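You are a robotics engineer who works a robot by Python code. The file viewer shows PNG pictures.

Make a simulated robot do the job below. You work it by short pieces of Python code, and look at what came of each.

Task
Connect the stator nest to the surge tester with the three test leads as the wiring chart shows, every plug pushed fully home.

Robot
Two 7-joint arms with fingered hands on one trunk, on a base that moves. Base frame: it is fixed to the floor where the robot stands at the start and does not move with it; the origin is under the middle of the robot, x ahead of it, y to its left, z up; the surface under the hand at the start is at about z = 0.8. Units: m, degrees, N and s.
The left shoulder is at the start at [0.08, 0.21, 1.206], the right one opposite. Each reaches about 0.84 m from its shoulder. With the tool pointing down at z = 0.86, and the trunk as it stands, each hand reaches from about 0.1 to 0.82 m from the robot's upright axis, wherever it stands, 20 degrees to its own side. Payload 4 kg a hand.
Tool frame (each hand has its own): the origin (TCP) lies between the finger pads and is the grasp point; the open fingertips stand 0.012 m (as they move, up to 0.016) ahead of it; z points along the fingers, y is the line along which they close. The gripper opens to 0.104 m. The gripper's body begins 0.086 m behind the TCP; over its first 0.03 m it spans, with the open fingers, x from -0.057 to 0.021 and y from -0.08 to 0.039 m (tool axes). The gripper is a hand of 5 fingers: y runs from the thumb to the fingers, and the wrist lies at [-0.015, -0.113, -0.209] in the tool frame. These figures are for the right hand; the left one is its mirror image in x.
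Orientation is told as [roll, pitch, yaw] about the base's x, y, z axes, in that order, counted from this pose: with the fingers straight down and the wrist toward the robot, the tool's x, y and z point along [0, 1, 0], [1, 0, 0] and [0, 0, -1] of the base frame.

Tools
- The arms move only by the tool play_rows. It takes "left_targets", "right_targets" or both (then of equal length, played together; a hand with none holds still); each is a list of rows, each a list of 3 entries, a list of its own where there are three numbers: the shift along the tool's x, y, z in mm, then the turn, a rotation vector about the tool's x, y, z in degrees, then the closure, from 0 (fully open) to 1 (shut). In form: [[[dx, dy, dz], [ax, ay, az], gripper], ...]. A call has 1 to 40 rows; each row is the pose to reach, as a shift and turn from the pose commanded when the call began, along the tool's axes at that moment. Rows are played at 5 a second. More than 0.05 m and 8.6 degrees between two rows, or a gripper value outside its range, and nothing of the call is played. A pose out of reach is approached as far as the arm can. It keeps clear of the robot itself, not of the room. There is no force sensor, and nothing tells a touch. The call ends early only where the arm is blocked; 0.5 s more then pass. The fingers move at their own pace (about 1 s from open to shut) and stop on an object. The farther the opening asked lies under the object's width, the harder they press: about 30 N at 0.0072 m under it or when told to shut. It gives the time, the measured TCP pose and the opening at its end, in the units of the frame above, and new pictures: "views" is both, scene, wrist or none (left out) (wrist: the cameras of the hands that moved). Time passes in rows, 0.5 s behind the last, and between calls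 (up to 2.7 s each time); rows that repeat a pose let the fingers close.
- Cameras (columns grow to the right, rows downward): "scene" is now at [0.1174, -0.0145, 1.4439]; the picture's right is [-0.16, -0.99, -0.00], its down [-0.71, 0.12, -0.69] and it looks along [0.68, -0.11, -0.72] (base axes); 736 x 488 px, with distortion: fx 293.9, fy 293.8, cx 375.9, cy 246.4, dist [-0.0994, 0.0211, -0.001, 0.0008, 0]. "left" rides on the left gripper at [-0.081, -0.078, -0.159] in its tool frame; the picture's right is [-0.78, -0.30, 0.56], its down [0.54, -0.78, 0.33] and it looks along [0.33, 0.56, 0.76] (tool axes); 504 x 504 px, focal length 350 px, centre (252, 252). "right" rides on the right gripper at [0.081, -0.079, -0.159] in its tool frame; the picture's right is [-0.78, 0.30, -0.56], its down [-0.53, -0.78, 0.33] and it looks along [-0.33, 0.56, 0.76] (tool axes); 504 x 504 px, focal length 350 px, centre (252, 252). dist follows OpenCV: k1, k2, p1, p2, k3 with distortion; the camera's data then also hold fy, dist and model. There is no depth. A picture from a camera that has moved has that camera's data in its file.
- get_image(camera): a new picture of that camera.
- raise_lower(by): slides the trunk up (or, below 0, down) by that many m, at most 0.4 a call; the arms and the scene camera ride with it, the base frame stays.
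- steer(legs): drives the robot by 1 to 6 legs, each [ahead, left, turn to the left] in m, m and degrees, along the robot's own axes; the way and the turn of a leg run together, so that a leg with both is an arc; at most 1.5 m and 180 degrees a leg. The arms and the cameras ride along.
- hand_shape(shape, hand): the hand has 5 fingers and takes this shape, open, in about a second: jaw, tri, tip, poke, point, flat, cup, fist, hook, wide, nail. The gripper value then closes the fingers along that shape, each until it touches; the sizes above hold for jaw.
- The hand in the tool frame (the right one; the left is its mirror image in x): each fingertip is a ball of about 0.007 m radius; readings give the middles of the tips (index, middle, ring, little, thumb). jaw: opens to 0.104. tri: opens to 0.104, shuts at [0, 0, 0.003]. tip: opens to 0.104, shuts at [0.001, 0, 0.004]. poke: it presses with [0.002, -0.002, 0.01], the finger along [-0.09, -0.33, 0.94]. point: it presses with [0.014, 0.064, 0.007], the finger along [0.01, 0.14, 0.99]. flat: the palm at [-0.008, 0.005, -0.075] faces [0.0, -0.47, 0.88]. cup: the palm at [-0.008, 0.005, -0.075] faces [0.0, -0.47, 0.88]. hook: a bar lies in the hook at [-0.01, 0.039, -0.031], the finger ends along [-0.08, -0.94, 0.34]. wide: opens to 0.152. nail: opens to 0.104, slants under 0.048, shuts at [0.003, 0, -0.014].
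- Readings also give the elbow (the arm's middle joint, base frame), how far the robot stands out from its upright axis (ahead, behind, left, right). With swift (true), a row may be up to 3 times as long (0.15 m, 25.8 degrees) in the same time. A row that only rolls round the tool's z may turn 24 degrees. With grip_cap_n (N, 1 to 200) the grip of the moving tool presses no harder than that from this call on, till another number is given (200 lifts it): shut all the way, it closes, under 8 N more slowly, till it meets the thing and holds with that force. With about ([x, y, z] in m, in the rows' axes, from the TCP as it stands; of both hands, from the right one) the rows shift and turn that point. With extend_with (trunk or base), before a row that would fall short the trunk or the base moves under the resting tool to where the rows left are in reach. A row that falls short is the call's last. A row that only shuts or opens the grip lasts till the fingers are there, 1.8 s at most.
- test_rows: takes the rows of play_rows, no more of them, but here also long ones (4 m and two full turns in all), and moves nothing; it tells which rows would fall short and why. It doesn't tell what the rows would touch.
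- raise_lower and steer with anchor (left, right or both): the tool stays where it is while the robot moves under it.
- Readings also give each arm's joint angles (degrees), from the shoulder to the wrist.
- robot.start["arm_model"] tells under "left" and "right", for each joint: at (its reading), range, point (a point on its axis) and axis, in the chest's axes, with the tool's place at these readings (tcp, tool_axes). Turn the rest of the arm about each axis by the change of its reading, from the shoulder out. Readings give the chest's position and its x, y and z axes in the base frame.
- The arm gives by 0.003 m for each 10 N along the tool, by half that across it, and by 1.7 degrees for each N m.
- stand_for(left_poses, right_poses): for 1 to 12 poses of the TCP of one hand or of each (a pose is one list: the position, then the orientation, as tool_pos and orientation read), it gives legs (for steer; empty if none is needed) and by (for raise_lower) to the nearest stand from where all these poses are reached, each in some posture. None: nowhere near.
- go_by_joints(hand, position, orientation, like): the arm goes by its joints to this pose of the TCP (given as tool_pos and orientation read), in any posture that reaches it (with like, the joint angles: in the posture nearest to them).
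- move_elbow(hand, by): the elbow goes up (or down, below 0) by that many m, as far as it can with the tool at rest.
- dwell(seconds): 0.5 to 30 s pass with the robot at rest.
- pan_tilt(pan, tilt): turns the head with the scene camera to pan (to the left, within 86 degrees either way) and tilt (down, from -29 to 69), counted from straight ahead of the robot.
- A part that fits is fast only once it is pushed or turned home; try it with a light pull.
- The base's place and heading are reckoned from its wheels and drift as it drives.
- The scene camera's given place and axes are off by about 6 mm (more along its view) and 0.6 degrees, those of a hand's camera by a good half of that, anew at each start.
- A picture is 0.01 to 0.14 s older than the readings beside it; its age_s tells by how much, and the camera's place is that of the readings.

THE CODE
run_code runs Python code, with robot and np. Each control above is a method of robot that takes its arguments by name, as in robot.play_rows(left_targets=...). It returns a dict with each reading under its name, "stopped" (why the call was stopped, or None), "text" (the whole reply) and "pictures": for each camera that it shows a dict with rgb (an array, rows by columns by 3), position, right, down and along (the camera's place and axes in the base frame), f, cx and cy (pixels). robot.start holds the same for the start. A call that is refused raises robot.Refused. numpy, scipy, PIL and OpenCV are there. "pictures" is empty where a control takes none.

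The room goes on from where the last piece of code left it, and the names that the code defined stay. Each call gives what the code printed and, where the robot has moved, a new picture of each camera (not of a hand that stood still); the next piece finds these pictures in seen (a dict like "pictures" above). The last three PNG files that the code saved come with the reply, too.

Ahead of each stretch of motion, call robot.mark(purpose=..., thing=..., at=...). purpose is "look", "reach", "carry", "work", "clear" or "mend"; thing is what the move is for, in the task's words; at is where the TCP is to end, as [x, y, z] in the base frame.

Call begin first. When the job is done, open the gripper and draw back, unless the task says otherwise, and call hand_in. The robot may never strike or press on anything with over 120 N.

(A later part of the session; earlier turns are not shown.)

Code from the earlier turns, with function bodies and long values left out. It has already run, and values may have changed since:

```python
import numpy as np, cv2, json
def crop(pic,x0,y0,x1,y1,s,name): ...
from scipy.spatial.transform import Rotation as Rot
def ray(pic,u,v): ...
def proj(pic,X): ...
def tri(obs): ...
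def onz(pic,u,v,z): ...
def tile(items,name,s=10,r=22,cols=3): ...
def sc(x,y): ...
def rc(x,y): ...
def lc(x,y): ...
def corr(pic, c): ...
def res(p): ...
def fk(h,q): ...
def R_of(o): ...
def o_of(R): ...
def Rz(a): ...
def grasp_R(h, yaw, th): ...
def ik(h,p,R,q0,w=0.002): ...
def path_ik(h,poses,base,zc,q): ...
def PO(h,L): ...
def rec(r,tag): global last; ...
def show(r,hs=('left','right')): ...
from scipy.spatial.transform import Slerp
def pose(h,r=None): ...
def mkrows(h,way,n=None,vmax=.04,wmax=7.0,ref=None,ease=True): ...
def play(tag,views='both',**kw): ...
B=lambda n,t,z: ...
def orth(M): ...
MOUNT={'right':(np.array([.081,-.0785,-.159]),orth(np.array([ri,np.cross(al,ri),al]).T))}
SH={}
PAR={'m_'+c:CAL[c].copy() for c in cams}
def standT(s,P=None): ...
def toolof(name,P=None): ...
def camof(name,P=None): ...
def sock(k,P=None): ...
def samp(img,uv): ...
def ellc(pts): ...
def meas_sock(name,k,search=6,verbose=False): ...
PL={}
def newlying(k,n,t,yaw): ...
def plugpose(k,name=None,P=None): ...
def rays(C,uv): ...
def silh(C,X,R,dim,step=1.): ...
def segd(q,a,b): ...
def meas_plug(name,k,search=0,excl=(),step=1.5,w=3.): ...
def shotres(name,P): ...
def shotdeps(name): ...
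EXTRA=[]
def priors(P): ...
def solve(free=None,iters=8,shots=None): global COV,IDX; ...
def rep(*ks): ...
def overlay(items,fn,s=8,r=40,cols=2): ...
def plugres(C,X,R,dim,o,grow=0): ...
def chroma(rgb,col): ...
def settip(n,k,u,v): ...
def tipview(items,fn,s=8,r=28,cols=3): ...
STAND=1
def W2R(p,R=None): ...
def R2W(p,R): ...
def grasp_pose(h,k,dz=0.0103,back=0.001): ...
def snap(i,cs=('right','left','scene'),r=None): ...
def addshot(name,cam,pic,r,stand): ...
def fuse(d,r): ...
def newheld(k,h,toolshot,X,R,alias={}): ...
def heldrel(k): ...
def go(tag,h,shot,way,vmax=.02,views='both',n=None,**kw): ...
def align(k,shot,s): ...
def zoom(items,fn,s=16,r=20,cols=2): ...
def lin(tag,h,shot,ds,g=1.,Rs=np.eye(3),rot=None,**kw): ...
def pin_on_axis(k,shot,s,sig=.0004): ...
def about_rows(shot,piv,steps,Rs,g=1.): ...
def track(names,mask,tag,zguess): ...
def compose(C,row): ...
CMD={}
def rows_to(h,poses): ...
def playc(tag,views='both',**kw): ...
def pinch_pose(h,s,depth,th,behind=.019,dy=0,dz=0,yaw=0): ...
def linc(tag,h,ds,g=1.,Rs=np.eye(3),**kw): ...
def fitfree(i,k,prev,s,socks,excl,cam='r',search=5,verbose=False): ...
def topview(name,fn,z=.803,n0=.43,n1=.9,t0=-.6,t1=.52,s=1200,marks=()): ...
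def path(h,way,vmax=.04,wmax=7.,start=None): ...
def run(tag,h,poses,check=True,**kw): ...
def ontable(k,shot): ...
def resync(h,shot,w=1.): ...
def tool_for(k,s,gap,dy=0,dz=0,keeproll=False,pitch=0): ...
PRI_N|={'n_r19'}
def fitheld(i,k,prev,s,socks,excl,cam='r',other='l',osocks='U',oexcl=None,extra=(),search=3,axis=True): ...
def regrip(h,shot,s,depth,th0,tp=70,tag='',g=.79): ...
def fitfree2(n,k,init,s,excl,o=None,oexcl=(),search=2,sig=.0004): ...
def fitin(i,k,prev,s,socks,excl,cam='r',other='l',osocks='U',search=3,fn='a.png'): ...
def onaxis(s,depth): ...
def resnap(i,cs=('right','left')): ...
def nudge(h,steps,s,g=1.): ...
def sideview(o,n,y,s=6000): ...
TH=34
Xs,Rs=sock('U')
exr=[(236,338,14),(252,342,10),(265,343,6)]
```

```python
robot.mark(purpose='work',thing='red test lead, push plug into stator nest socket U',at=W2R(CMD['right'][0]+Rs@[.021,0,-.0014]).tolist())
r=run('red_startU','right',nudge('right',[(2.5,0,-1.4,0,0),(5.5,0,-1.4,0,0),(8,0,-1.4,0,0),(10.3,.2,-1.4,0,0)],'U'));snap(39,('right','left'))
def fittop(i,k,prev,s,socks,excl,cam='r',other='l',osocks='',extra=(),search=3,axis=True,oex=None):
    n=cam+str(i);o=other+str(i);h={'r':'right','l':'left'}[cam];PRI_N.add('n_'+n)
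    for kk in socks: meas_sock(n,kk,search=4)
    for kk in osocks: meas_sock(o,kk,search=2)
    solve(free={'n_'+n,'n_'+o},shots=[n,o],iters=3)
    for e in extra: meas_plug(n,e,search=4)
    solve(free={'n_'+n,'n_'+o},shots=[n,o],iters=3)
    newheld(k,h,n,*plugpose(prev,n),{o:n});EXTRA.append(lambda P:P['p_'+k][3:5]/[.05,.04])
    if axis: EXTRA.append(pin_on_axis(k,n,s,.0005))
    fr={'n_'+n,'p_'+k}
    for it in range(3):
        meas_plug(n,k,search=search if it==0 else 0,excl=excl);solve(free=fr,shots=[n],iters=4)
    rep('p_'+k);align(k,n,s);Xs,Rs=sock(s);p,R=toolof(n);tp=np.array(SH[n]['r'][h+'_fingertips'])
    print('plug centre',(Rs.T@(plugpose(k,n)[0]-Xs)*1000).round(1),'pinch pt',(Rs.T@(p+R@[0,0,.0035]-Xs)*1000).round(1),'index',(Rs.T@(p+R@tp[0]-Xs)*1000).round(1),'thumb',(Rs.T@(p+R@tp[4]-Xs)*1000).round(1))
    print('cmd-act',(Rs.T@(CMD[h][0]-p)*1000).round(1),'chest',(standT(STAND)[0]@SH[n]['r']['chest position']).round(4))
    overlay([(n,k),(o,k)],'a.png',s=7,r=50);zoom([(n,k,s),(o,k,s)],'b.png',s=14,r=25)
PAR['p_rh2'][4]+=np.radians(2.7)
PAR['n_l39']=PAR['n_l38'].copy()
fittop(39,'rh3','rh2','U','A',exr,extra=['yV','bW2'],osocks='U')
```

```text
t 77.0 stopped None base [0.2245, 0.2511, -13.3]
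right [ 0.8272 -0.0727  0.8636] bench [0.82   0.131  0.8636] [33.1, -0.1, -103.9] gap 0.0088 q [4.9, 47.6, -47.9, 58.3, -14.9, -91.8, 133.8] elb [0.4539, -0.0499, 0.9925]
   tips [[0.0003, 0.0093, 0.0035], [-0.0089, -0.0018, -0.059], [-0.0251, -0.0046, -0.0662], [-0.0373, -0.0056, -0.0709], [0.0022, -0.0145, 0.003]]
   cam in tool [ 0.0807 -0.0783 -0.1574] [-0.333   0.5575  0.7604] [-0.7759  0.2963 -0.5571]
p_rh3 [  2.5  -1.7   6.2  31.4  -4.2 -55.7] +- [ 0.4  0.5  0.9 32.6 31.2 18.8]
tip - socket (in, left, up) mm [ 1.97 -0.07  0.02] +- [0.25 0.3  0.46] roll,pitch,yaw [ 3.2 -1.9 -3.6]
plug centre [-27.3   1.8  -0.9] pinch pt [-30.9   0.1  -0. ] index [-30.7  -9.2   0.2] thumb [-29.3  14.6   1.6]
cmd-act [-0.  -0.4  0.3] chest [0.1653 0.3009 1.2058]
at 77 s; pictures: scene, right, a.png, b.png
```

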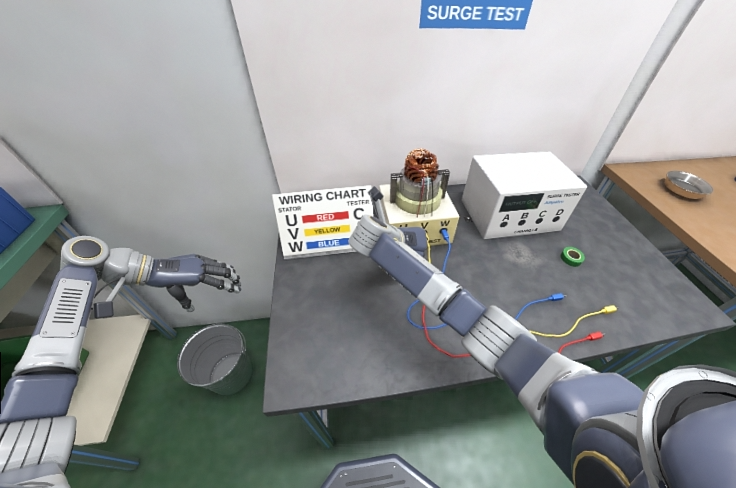

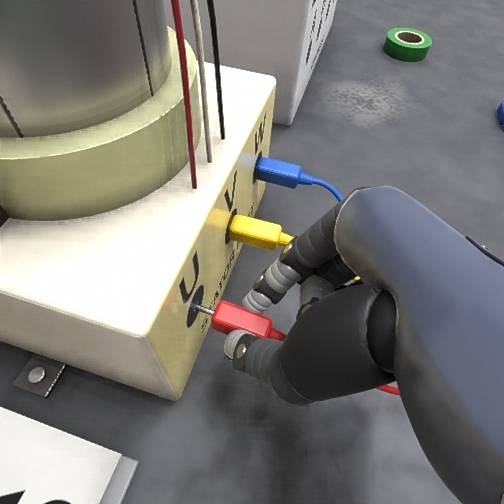

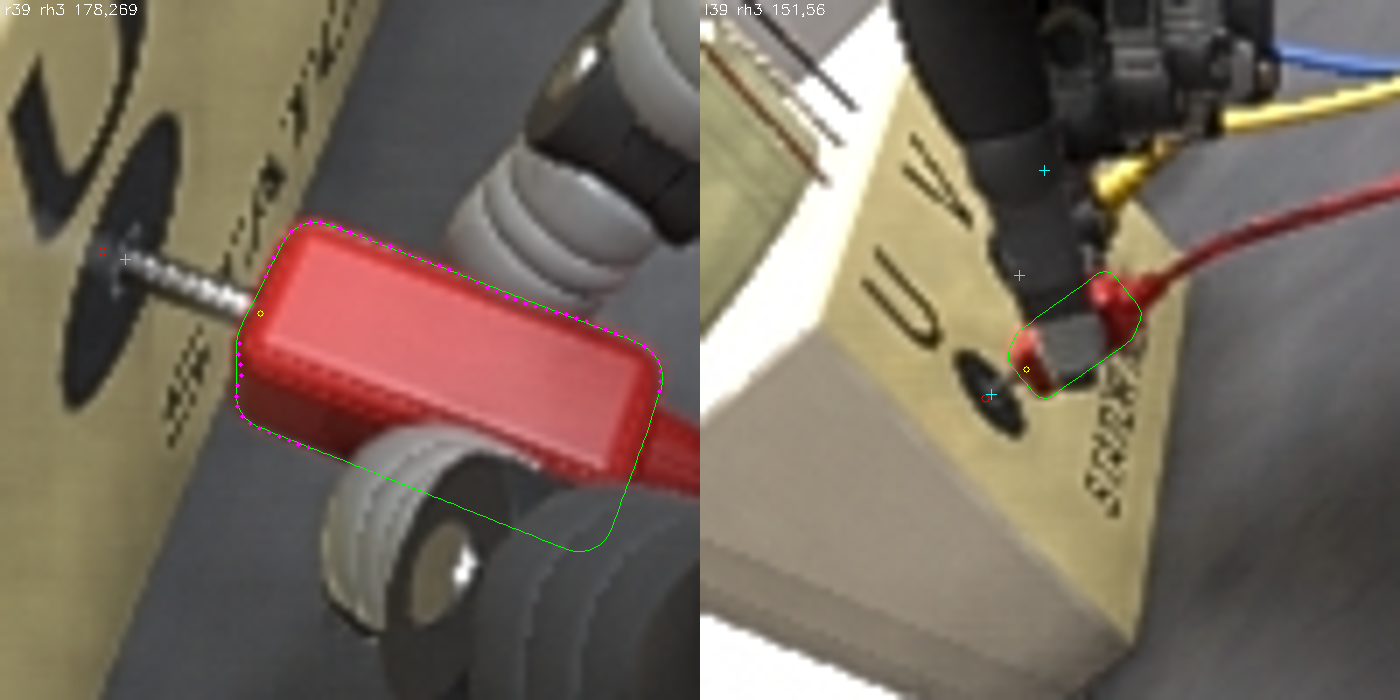

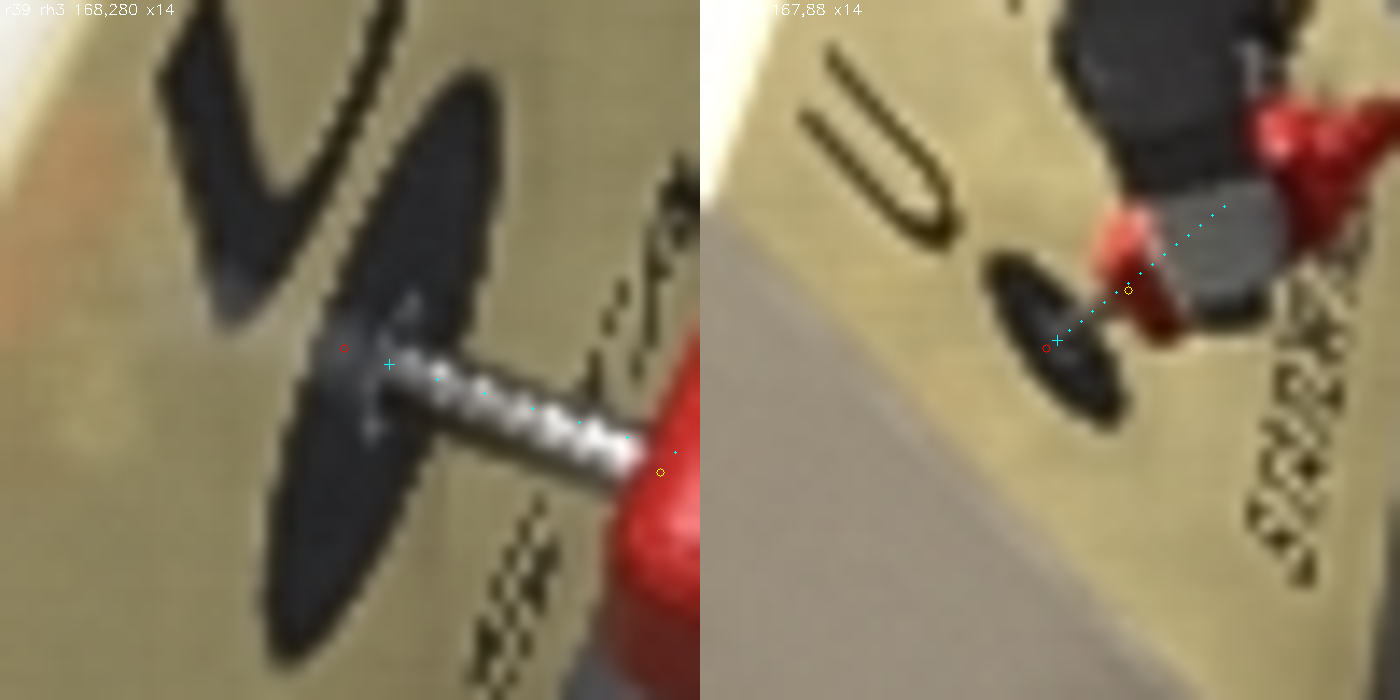

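```python
r=run('red_inU','right',nudge('right',[(1.5,-.3,.9,0,0),(4,-.3,1,0,0),(7,0,1,0,0)],'U'));snap(40,('right','left'))
exr=[(238,338,14),(254,342,10),(267,343,6),(252,310,7)]
fittop(40,'rh4','rh3','U','A',exr,extra=['yV','bW2'],osocks='U')
```

```text
t 78.0 stopped None base [0.2244, 0.2511, -13.3]
right [ 0.8326 -0.0757  0.8649] bench [0.826  0.1294 0.8649] [33.0, -0.2, -103.9] gap 0.0088 q [4.2, 48.7, -47.4, 56.5, -14.5, -91.2, 133.6] elb [0.4585, -0.048, 0.9963]
   tips [[0.0003, 0.0093, 0.0035], [-0.0089, -0.0018, -0.059], [-0.0251, -0.0046, -0.0662], [-0.0373, -0.0056, -0.0709], [0.0013, -0.0131, 0.0031]]
   cam in tool [ 0.0808 -0.0782 -0.1575] [-0.3343  0.5569  0.7603] [-0.7762  0.2948 -0.5572]
p_rh4 [ 1.3 -1.1  6.5 -6.9 18.5 45. ] +- [ 0.4  0.4  0.8 33.5 32.7 20.3]
tip - socket (in, left, up) mm [ 6.93 -0.08  0.01] +- [0.23 0.33 0.51] roll,pitch,yaw [ 2.5 -0.9 -1.1]
plug centre [-22.4   0.5  -0.4] pinch pt [-25.1  -0.6   1.4] index [-24.9  -9.9   1.6] thumb [-24.2  12.5   2.3]
cmd-act [ 1.2  0.3 -0.1] chest [0.1647 0.3005 1.2058]
at 78 s; pictures: scene, right, a.png, b.png
```

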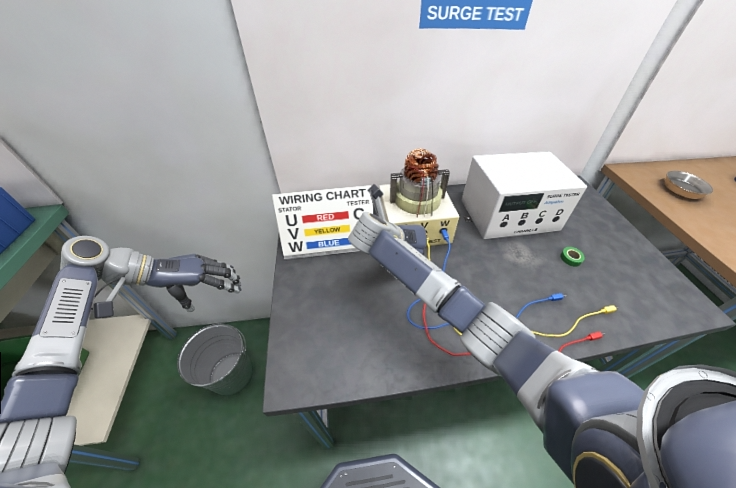

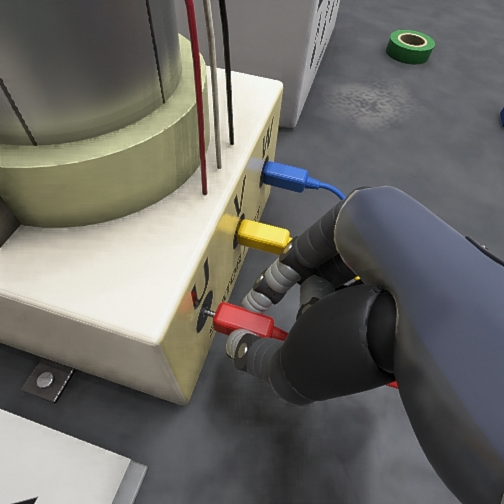

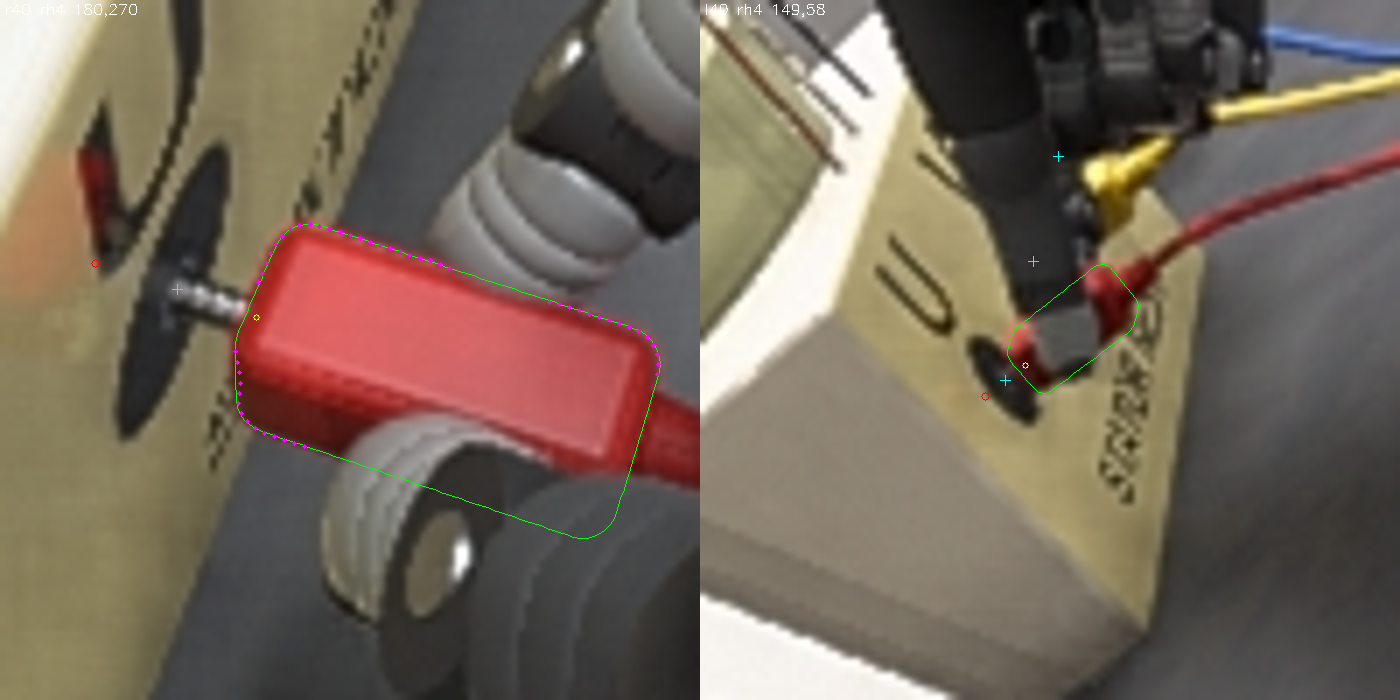

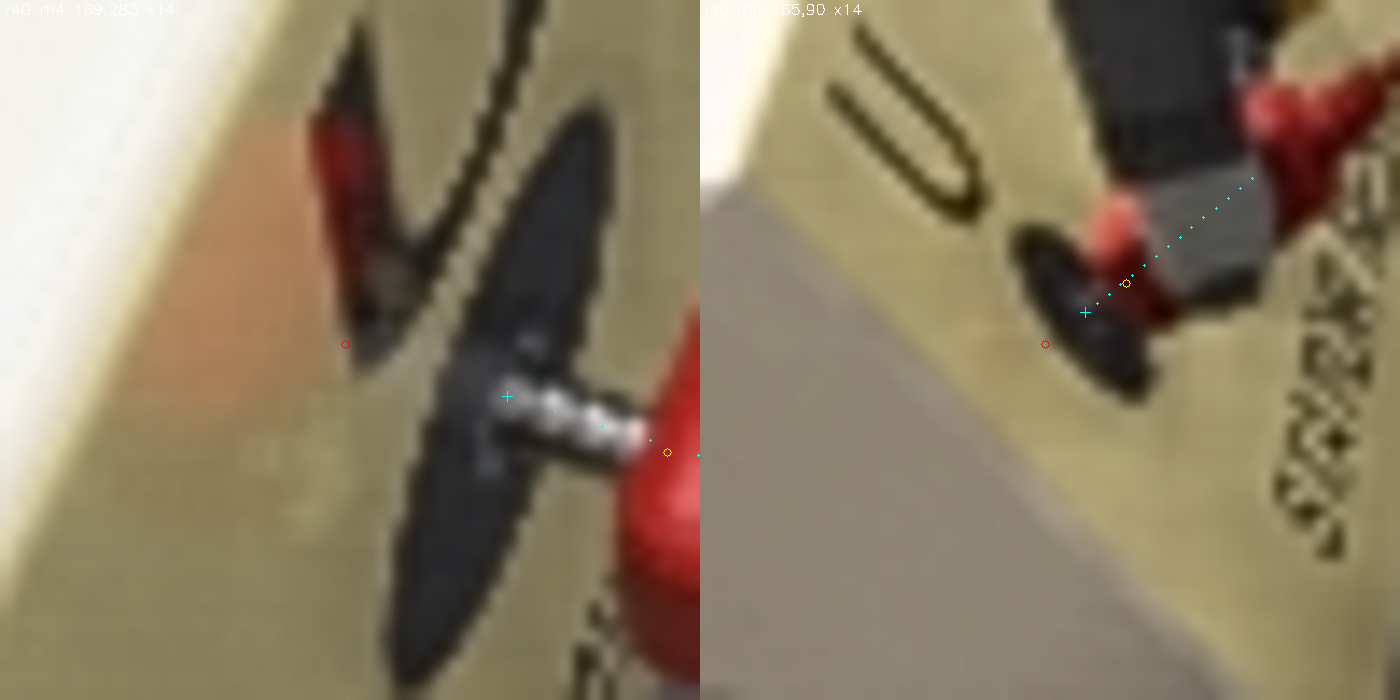

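```python
r=run('red_inU2','right',nudge('right',[(2.5,.4,0,0,0),(5,.8,0,0,0),(7.5,1.3,0,0,0)],'U'));snap(41,('right','left'))
exr=[(240,338,14),(256,342,10),(269,343,6),(252,310,7)]
fittop(41,'rh5','rh4','U','',exr,extra=['yV','bW2'],osocks='')
```

```text
t 79.0 stopped None base [0.2244, 0.2511, -13.3]
right [ 0.8348 -0.0772  0.8636] bench [0.8285 0.1285 0.8636] [32.8, -0.3, -104.3] gap 0.0082 q [3.3, 49.8, -46.9, 54.2, -14.1, -90.5, 133.8] elb [0.4658, -0.0472, 1.0028]
   tips [[0.0025, 0.0092, 0.004], [-0.0089, -0.0018, -0.059], [-0.0251, -0.0046, -0.0662], [-0.0373, -0.0056, -0.0709], [-0.0004, -0.0129, 0.0032]]
   cam in tool [ 0.0821 -0.0773 -0.1589] [-0.3347  0.5542  0.7621] [-0.7754  0.2977 -0.557 ]
p_rh5 [  0.5  -1.2   5.1 -32.5  17.5  22.2] +- [ 0.4  0.4  0.8 32.1 33.1 19.8]
tip - socket (in, left, up) mm [ 8.79 -0.16 -0.17] +- [0.25 0.34 0.54] roll,pitch,yaw [ 0.7  0.3 -0. ]
plug centre [-20.6  -0.1   0. ] pinch pt [-21.9  -1.4   1.1] index [-19.6 -10.6   2.1] thumb [-22.3  11.5   1.1]
cmd-act [5.4 2.4 0.2] chest [0.1616 0.3005 1.2054]
at 79 s; pictures: scene, right, a.png, b.png
```

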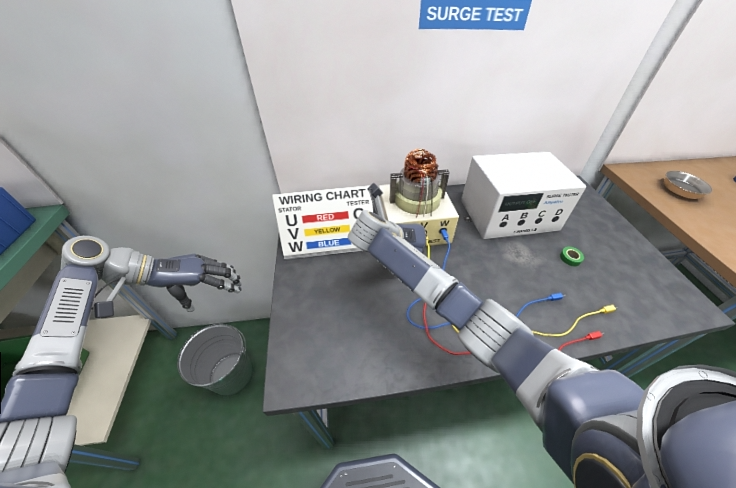

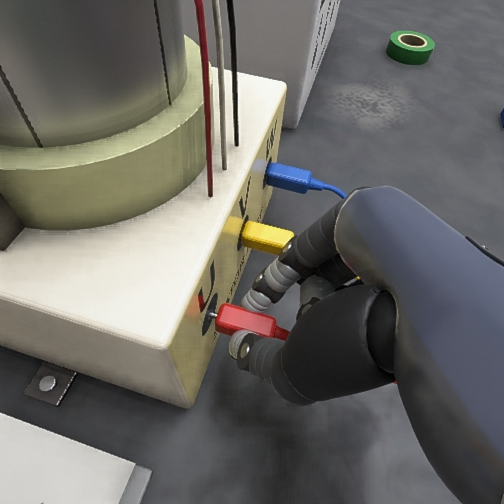

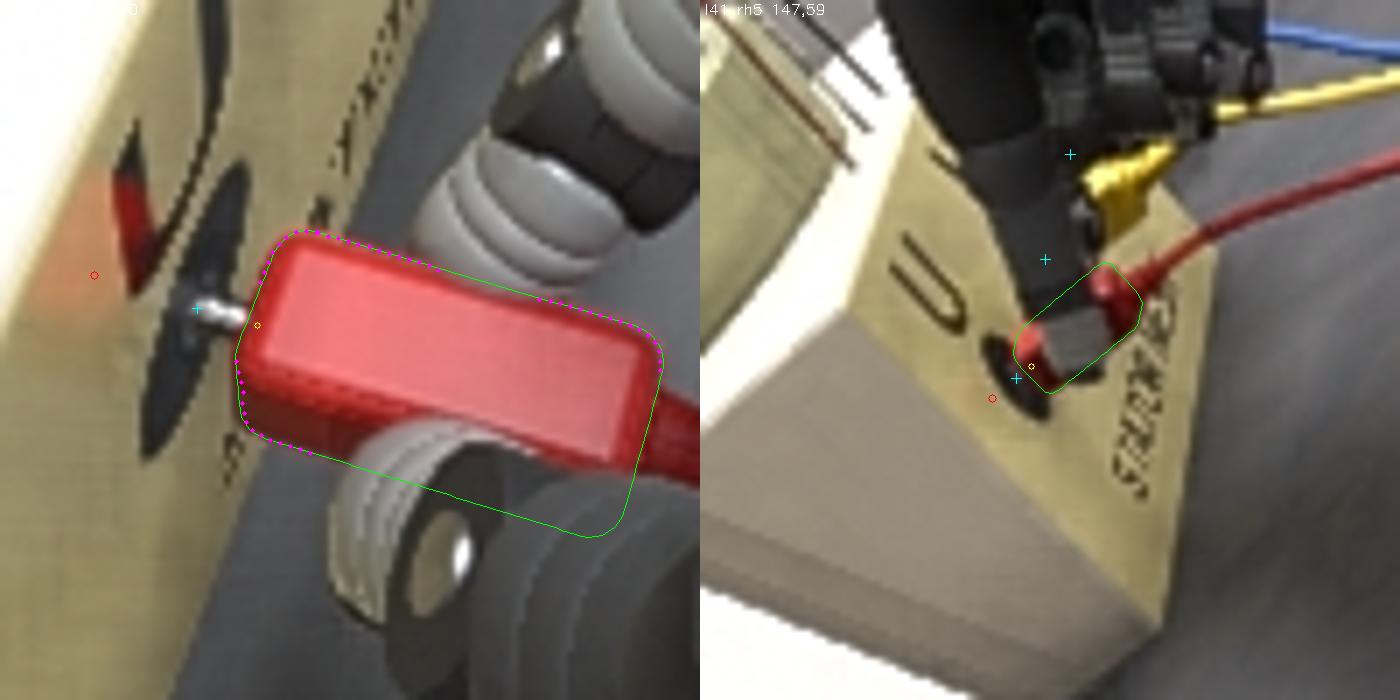

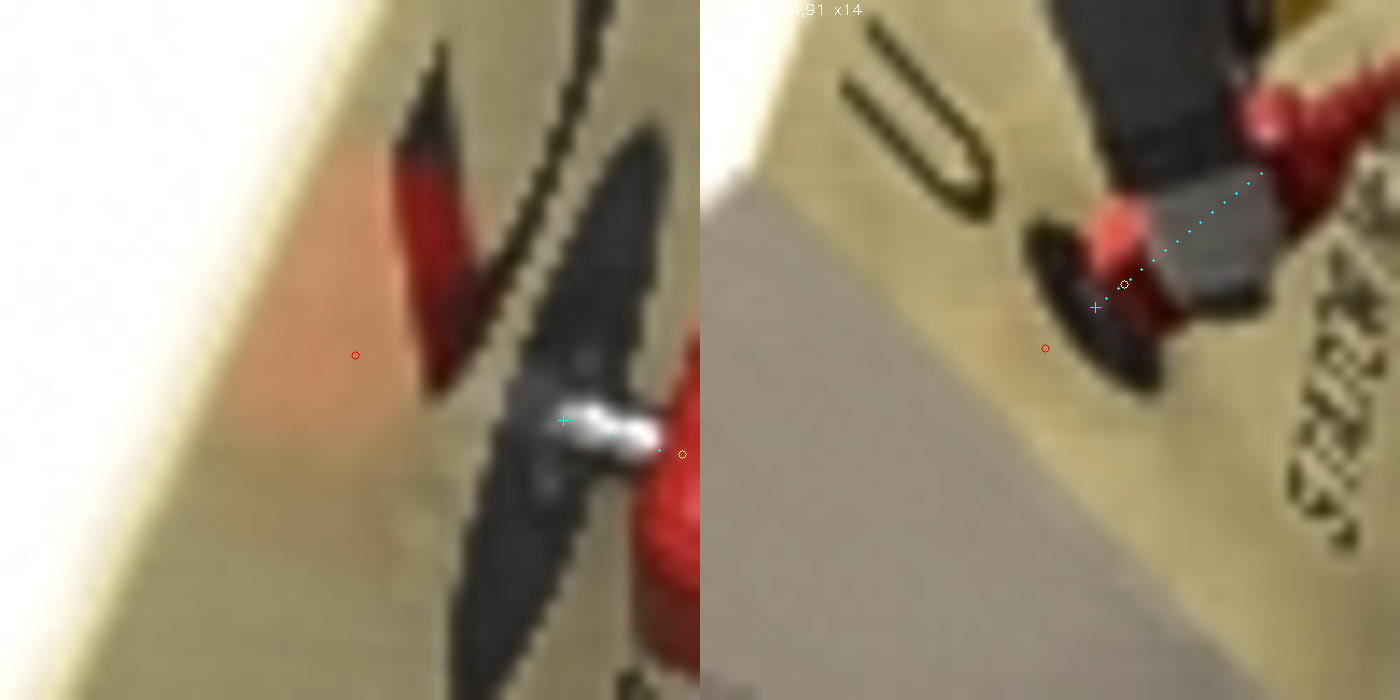

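```python
r=run('red_inU3','right',nudge('right',[(.5,.3,.3,0,0),(2,.9,.4,0,0),(3.5,1.5,.5,0,0),(5,2,.5,0,0)],'U'),grip_cap_n=200);snap(42,('right','left'))
exr=[(242,338,14),(258,342,10),(271,343,6),(252,310,7)]
fittop(42,'rh6','rh5','U','',exr,extra=['yV','bW2'],osocks='',search=4)
```

```text
t 80.2 stopped None base [0.2245, 0.2511, -13.3]
right [ 0.8394 -0.0774  0.8642] bench [0.833  0.1294 0.8642] [32.6, -0.3, -104.4] gap 0.0074 q [2.5, 50.7, -46.5, 52.3, -13.7, -89.9, 133.9] elb [0.4641, -0.0475, 1.0051]
   tips [[0.0014, 0.0097, 0.0046], [-0.0089, -0.0018, -0.059], [-0.0251, -0.0046, -0.0662], [-0.0373, -0.0056, -0.0709], [0.0003, -0.0119, 0.002]]
   cam in tool [ 0.0814 -0.0796 -0.1582] [-0.3338  0.5567  0.7607] [-0.7751  0.2971 -0.5576]
p_rh6 [ 0.2 -0.   5.3 15.  -5.5 -4.3] +- [ 0.3  0.4  0.7 33.1 32.9 19.5]
tip - socket (in, left, up) mm [13.33 -0.08 -0.09] +- [0.24 0.39 0.63] roll,pitch,yaw [ 1.5  0.2 -0.4]
plug centre [-16.    0.1   0. ] pinch pt [-17.2   0.1   1.4] index [-15.5  -9.6   1.3] thumb [-17.7  12.    2.7]
cmd-act [5.7 2.9 0.4] chest [0.1613 0.3003 1.2054]
at 80 s; pictures: scene, right, a.png, b.png
```

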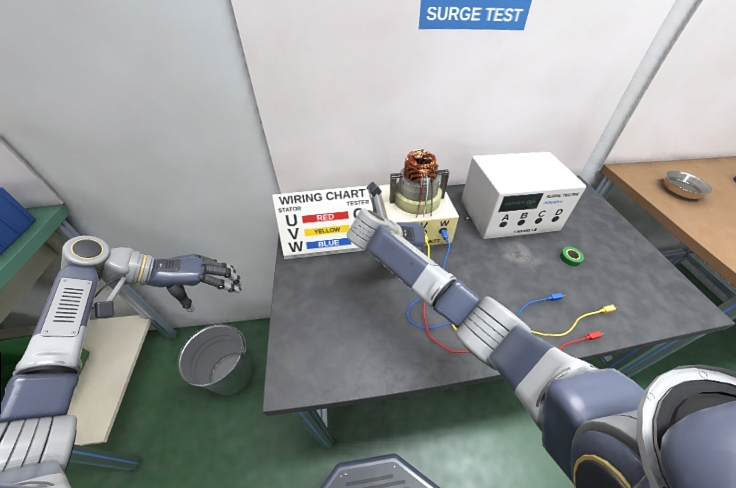

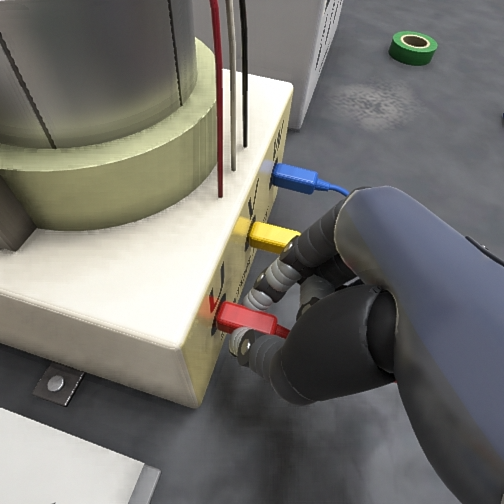

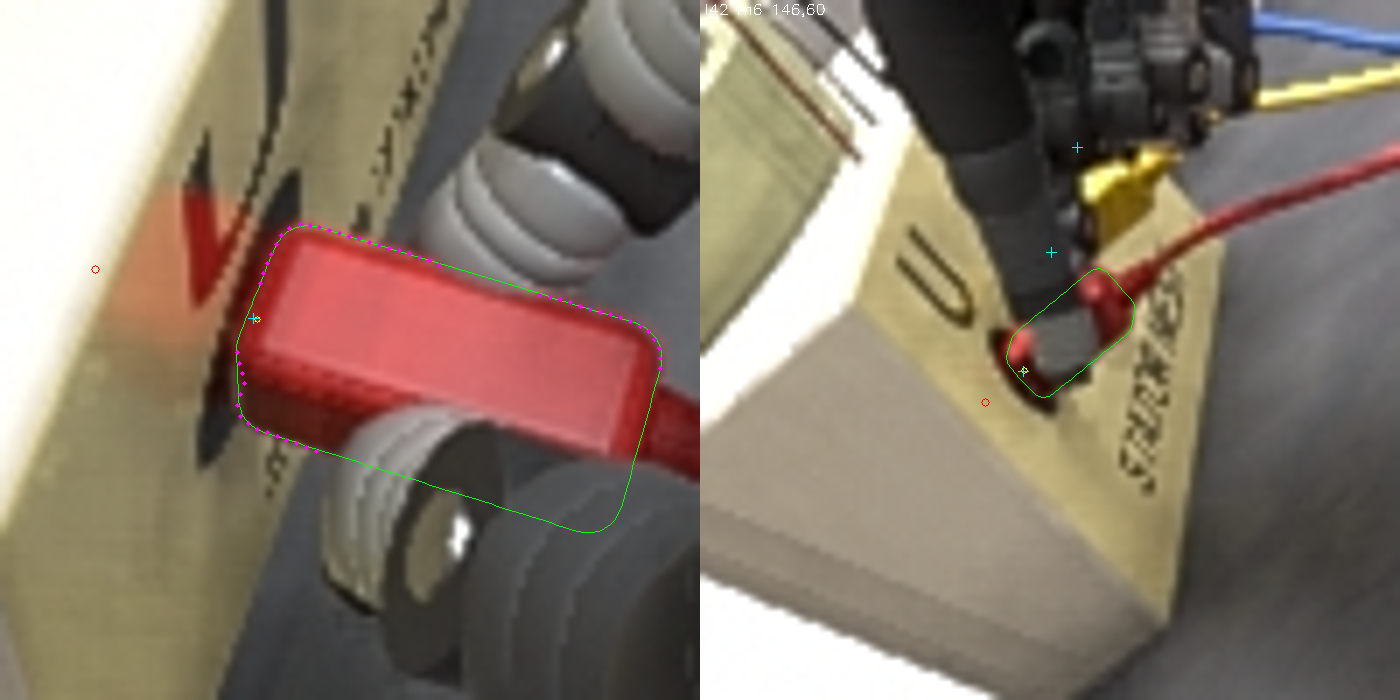

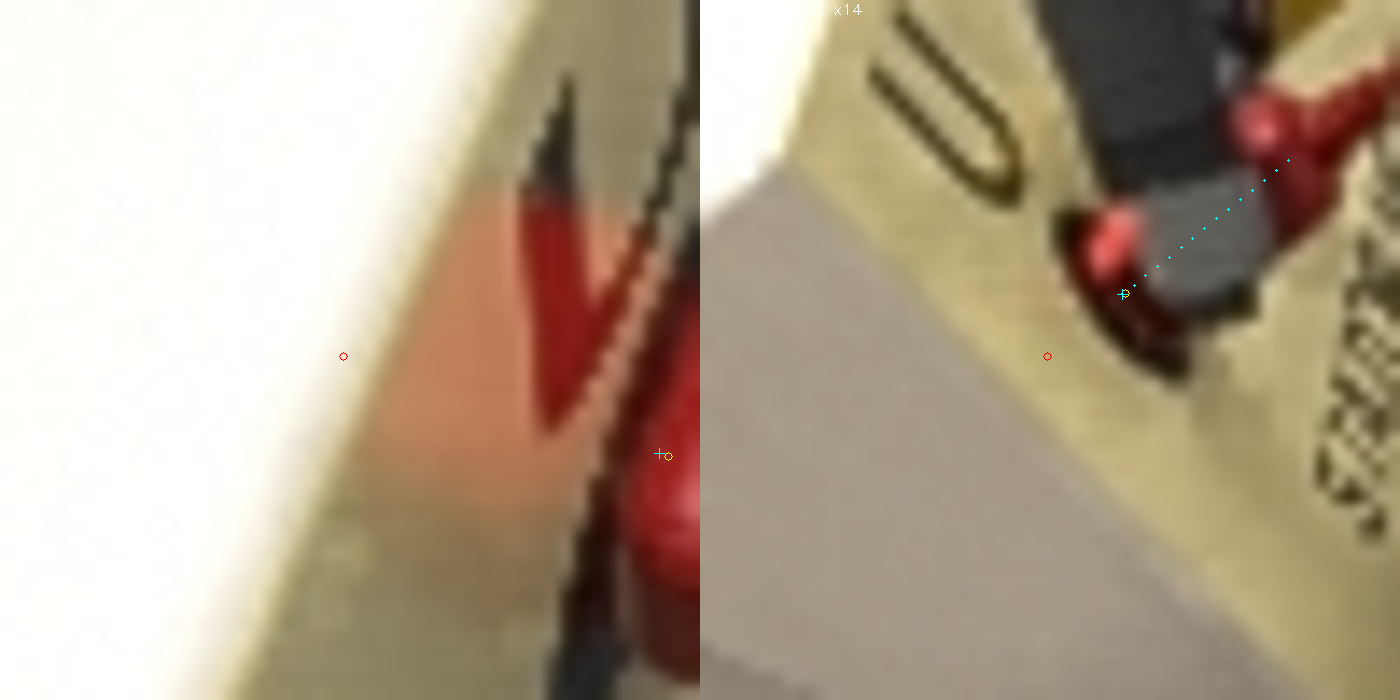

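```python
robot.mark(purpose='work',thing='red test lead, seat the plug in U and try it with a light pull',at=W2R(toolof('r42')[0]+Rs@[-.002,0,0]).tolist())
r=run('red_pull','right',nudge('right',[(1.8,.3,0,0,0),(2,.3,0,0,0),(-2,-1,0,0,0),(-6,-2.4,-.2,0,0),(-9,-3.2,-.3,0,0)],'U'));snap(43)
exr=[(238,338,14),(254,342,10),(267,343,6),(252,310,7)]
fittop(43,'rh7','rh6','U','',exr,extra=['yV','bW2'],osocks='',search=4)
for k in 'ABCD': meas_sock('s43',k,search=3)
solve(free={'n_s43'},shots=['s43'],iters=3)
topview('s43','c.png')
```

```text
t 82.4 stopped None base [0.2245, 0.2511, -13.3]
right [ 0.8373 -0.0778  0.8646] bench [0.831  0.1285 0.8646] [33.2, -0.2, -103.9] gap 0.0079 q [3.8, 49.3, -46.8, 55.2, -14.7, -90.2, 133.5] elb [0.4622, -0.0481, 0.9996]
   tips [[0.0014, 0.0097, 0.0046], [-0.0089, -0.0018, -0.059], [-0.0249, -0.0039, -0.0656], [-0.0373, -0.0056, -0.0709], [0.0001, -0.0134, 0.0031]]
   cam in tool [ 0.082  -0.0796 -0.1585] [-0.3351  0.5548  0.7615] [-0.7767  0.2947 -0.5565]
p_rh7 [ 1.2 -0.8  6.5 -4.  -2.8 13.7] +- [ 0.3  0.4  0.7 34.9 32.8 19.6]
tip - socket (in, left, up) mm [13.09  0.14  0.16] +- [0.24 0.39 0.63] roll,pitch,yaw [ 1.5 -0.6  0.9]
plug centre [-16.3  -0.3  -0.1] pinch pt [-19.   -1.1   1.7] index [-17.2 -10.8   1.6] thumb [-19.1  12.3   2.1]
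cmd-act [-1.5  0.9 -0.2] chest [0.1643 0.3009 1.2056]
at 82 s; pictures: scene, a.png, b.png, c.png
```

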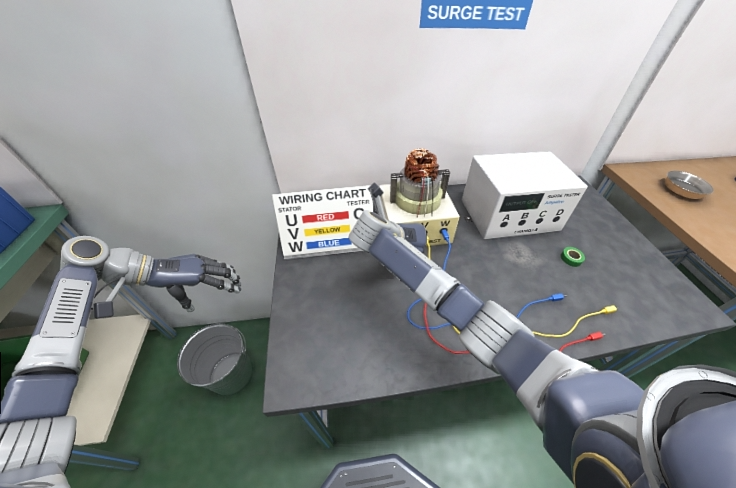

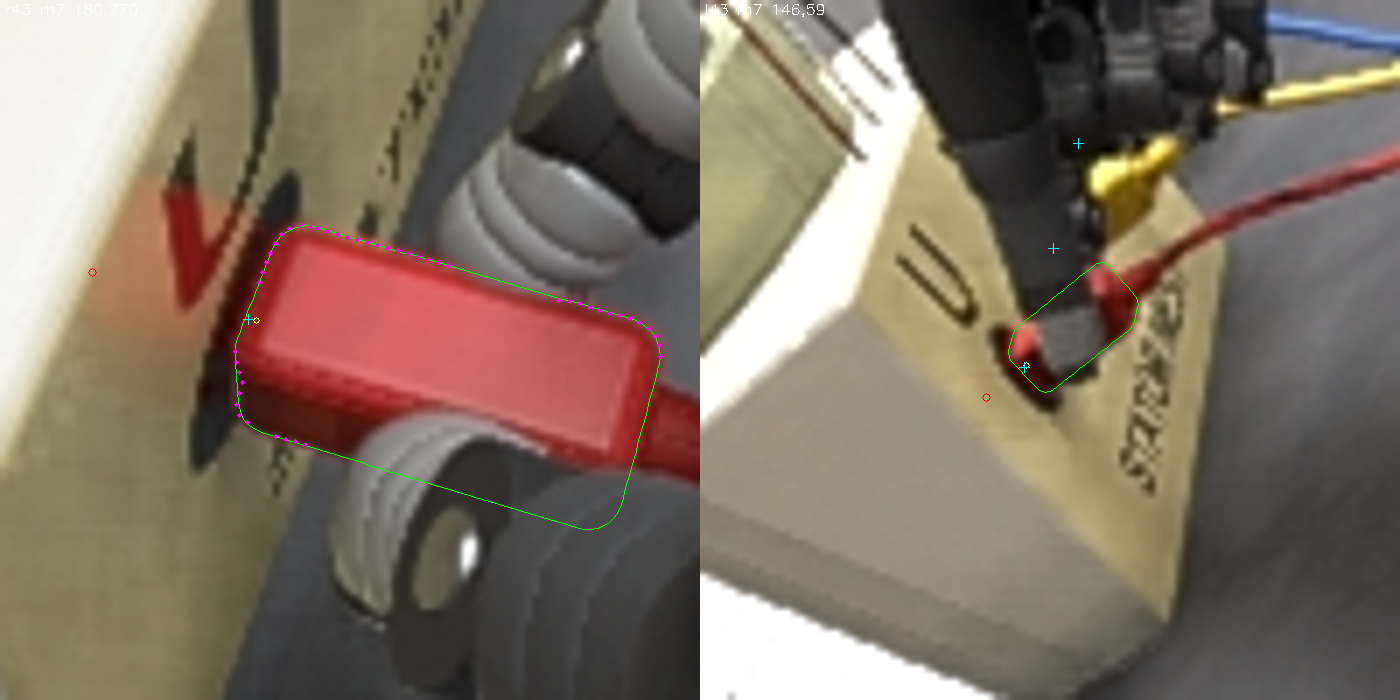

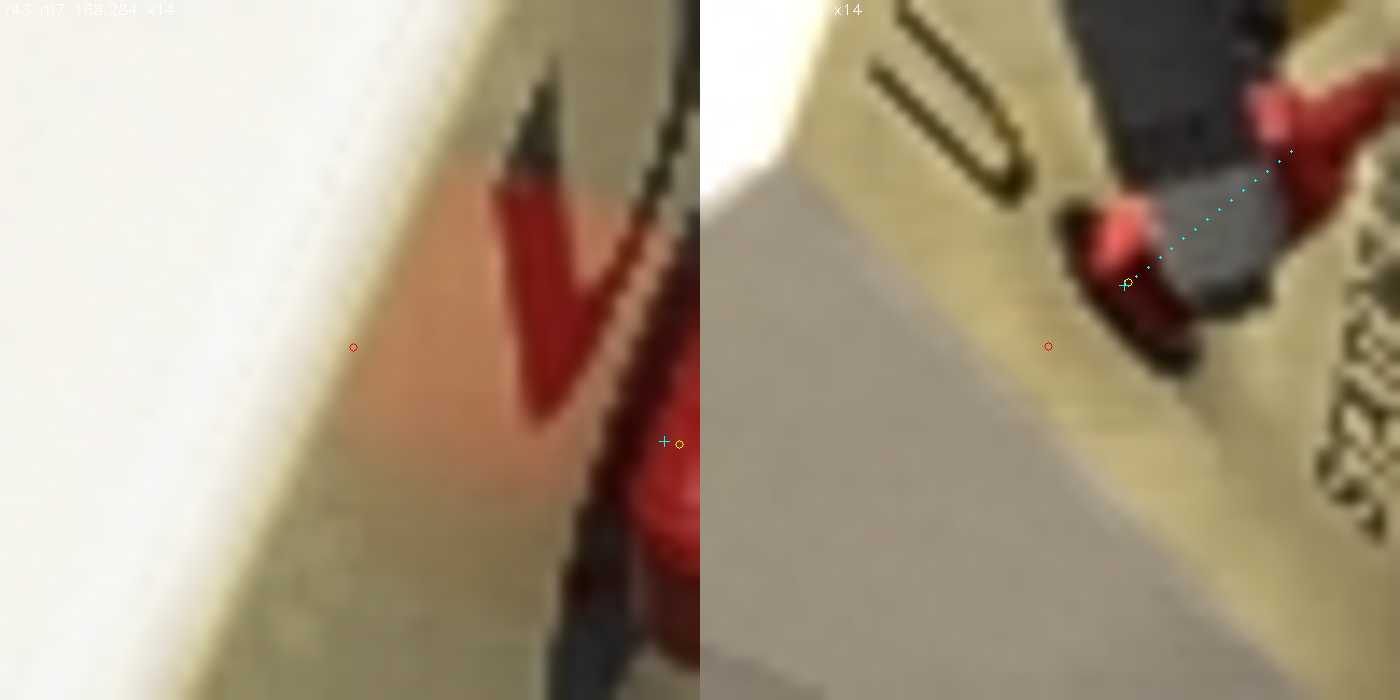

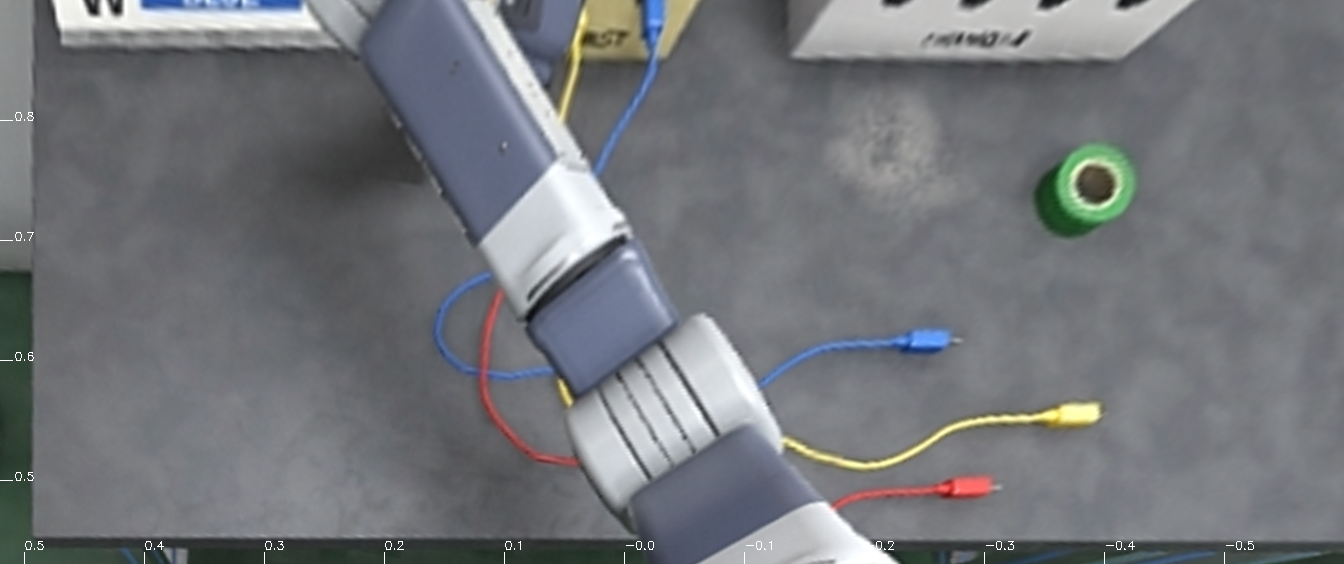

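```python
for k in('blueR','yelR','redR'): print(k,meas_plug('s43',k,search=2))
overlay([('s43',k) for k in('blueR','yelR','redR')],'a.png',s=8,r=25,cols=3)
pc,Rc=CMD['right'];mp,mR=MOUNT['right'];best=[]
tg=np.array([sock(k)[0]+d for k in 'ACD' for d in(np.zeros(3),[-.05,0,0])]);tg2=np.array([plugpose(k)[0] for k in('blueR','yelR','redR')])
campos=np.array([.60,-.745,1.02])
for yaw in range(40,171,5):
  for th in range(0,86,5):
    for ro in range(-30,31,10):
        R=grasp_R('right',yaw,th)@Rot.from_euler('x',ro,degrees=True).as_matrix();Rm=R@mR
        C=dict(position=campos,right=Rm[:,0],down=Rm[:,1],along=Rm[:,2],f=349.5,cx=252,cy=252);uv=proj(C,np.vstack([tg,tg2]));p=campos-R@mp
        fr=((uv[:,0]>35)&(uv[:,0]<180)&(uv[:,1]>35)&(uv[:,1]<480))|((uv[:,1]>35)&(uv[:,1]<165)&(uv[:,0]>35)&(uv[:,0]<480))
        if fr.all() and p[2]>.89: best.append((np.degrees(Rot.from_matrix(R@Rc.T).magnitude()),yaw,th,ro,p.round(3),uv.round(0)[[0,4,6,7,8]].tolist()))
best.sort(key=lambda b:b[0])
for b in best[:8]:print(b)
```

```text
blueR (15, array([0., 0.]))
yelR (16, array([0., 0.]))
redR (18, array([0., 0.]))
(np.float64(112.76593479997534), 80, 75, 30, array([ 0.615, -0.595,  0.896]), [[179.0, 142.0], [240.0, 119.0], [145.0, 285.0], [158.0, 349.0], [108.0, 371.0]])
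(np.float64(113.51237464109738), 90, 75, 20, array([ 0.619, -0.596,  0.896]), [[182.0, 147.0], [244.0, 128.0], [142.0, 289.0], [152.0, 354.0], [101.0, 374.0]])
(np.float64(117.24343087820563), 85, 75, 30, array([ 0.602, -0.595,  0.896]), [[199.0, 117.0], [262.0, 96.0], [161.0, 260.0], [171.0, 323.0], [123.0, 341.0]])
(np.float64(118.02537512395524), 95, 75, 20, array([ 0.606, -0.595,  0.896]), [[203.0, 123.0], [267.0, 105.0], [159.0, 264.0], [166.0, 328.0], [117.0, 344.0]])
(np.float64(119.00213017265148), 105, 75, 10, array([ 0.611, -0.594,  0.898]), [[209.0, 132.0], [273.0, 116.0], [159.0, 269.0], [163.0, 334.0], [113.0, 348.0]])
(np.float64(120.14140246246335), 115, 75, 0, array([ 0.615, -0.592,  0.901]), [[216.0, 141.0], [280.0, 128.0], [161.0, 276.0], [163.0, 341.0], [112.0, 354.0]])
(np.float64(120.79663885127572), 125, 70, -10, array([ 0.625, -0.597,  0.895]), [[209.0, 143.0], [274.0, 137.0], [141.0, 273.0], [137.0, 339.0], [83.0, 348.0]])
(np.float64(123.56124770329043), 110, 75, 10, array([ 0.598, -0.593,  0.898]), [[232.0, 109.0], [298.0, 95.0], [177.0, 246.0], [179.0, 309.0], [131.0, 320.0]])
at 82 s; pictures: a.png
```

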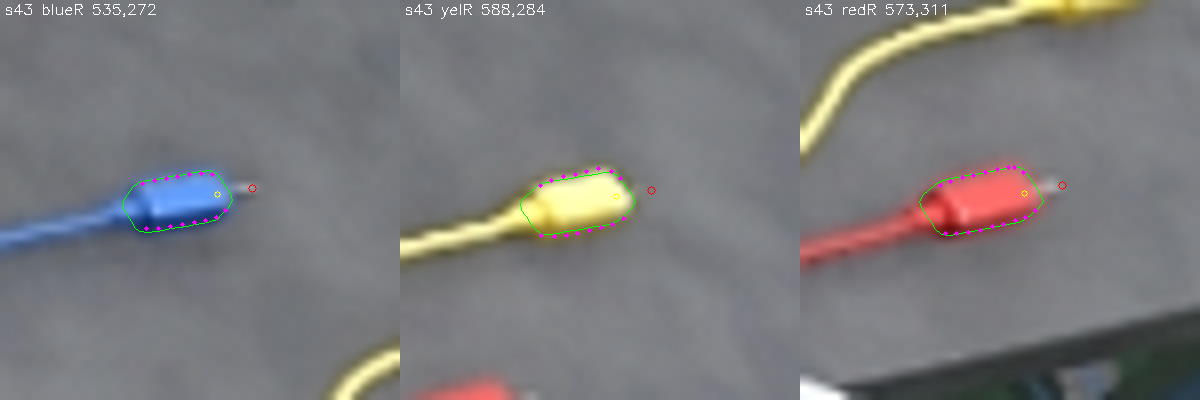

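```python
SHIFT=-.798
pc,Rc=CMD['right'];p1=pc+[.0015,-.0007,0]
Ro=grasp_R('right',100,72)@Rot.from_euler('x',10,degrees=True).as_matrix();po=np.array([.68,-.62-SHIFT,.905])
sl=Slerp([0,1],Rot.from_matrix([Rc,Ro]))
pr=[(p1,Rc,.72)]+path('right',[(p1+[-.01,0,.03],Rc,.72,.02),(np.array([.76,.14,.94]),sl(.3).as_matrix(),.72),(np.array([.70,.17,.93]),sl(.75).as_matrix(),.72),(po,Ro,.72)],start=(p1,Rc,.72))
CMD['left']=toolof('l38')
Rl=grasp_R('left',-90,TH);pl=np.array([.611,-.247+.035-SHIFT,.925])
pL=path('left',[(pl,Rl,.6)],wmax=5)
print(len(pr),len(pL))
N=max(len(pr),len(pL))
pL=path('left',[(pl,Rl,.6)],wmax=np.degrees(Rot.from_matrix(Rl@CMD['left'][1].T).magnitude())/(len(pr)-1e-3)) if len(pr)>=len(pL) else pL
pr=pr+[pr[-1]]*(len(pL)-len(pr));print(len(pr),len(pL))
rr=rows_to('right',pr);rl=rows_to('left',pL)
t=robot.test_rows(left_targets=rl,right_targets=rr)['text'];print(t)
if 'every row' in t:
    robot.mark(purpose='clear',thing='red test lead, plug in U',at=W2R(po).tolist())
    rec(robot.hand_shape(shape='tip',hand='left'),'shapeL')
    r=playc('changeover',left=rl,right=rr);snap(44)
```

```text
19 17
19 19
every row is in reach
left fingertips at the last pose, as now bent (base frame): [[0.788, 0.405, 0.925], [0.792, 0.417, 0.915], [0.797, 0.433, 0.909], [0.8, 0.456, 0.916], [0.676, 0.438, 0.923]]
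right fingertips at the last pose, as now bent (base frame): [[0.714, 0.016, 0.904], [0.709, -0.048, 0.914], [0.707, -0.059, 0.901], [0.706, -0.068, 0.892], [0.691, 0.012, 0.905]]
t 88.2 stopped None base [0.2245, 0.2511, -13.3]
left [0.7333 0.424  0.9244] bench [0.6079 0.5899 0.9244] [-33.9, -0.3, -13.6] gap 0.0412 q [84.7, 32.8, -62.0, 101.7, 67.1, -80.2, 3.7] elb [0.3854, 0.5915, 0.9485]
   tips [[0.0003, 0.0279, 0.0037], [0.0091, -0.0043, -0.0469], [0.0249, -0.0068, -0.0555], [0.0357, -0.0081, -0.0625], [0.0005, -0.0293, 0.0032]]
   cam in tool [-0.08   -0.0762 -0.1583] [0.3336 0.5558 0.7615] [-0.7766 -0.296   0.5561]
right [0.7048 0.0119 0.9046] bench [0.6807 0.1832 0.9046] [72.2, 3.0, 6.0] gap 0.0294 q [46.5, 35.4, -48.7, 62.6, 99.9, -76.3, -6.9] elb [0.3236, -0.1174, 0.9547]
   tips [[0.0002, 0.022, 0.0044], [-0.008, -0.0046, -0.0459], [-0.0253, -0.0074, -0.0559], [-0.0374, -0.0083, -0.0619], [0.0001, -0.0224, 0.0035]]
   cam in tool [ 0.0802 -0.0791 -0.1595] [-0.3343  0.557   0.7603] [-0.7756  0.2958 -0.5577]
at 88 s; pictures: scene, right, left
```

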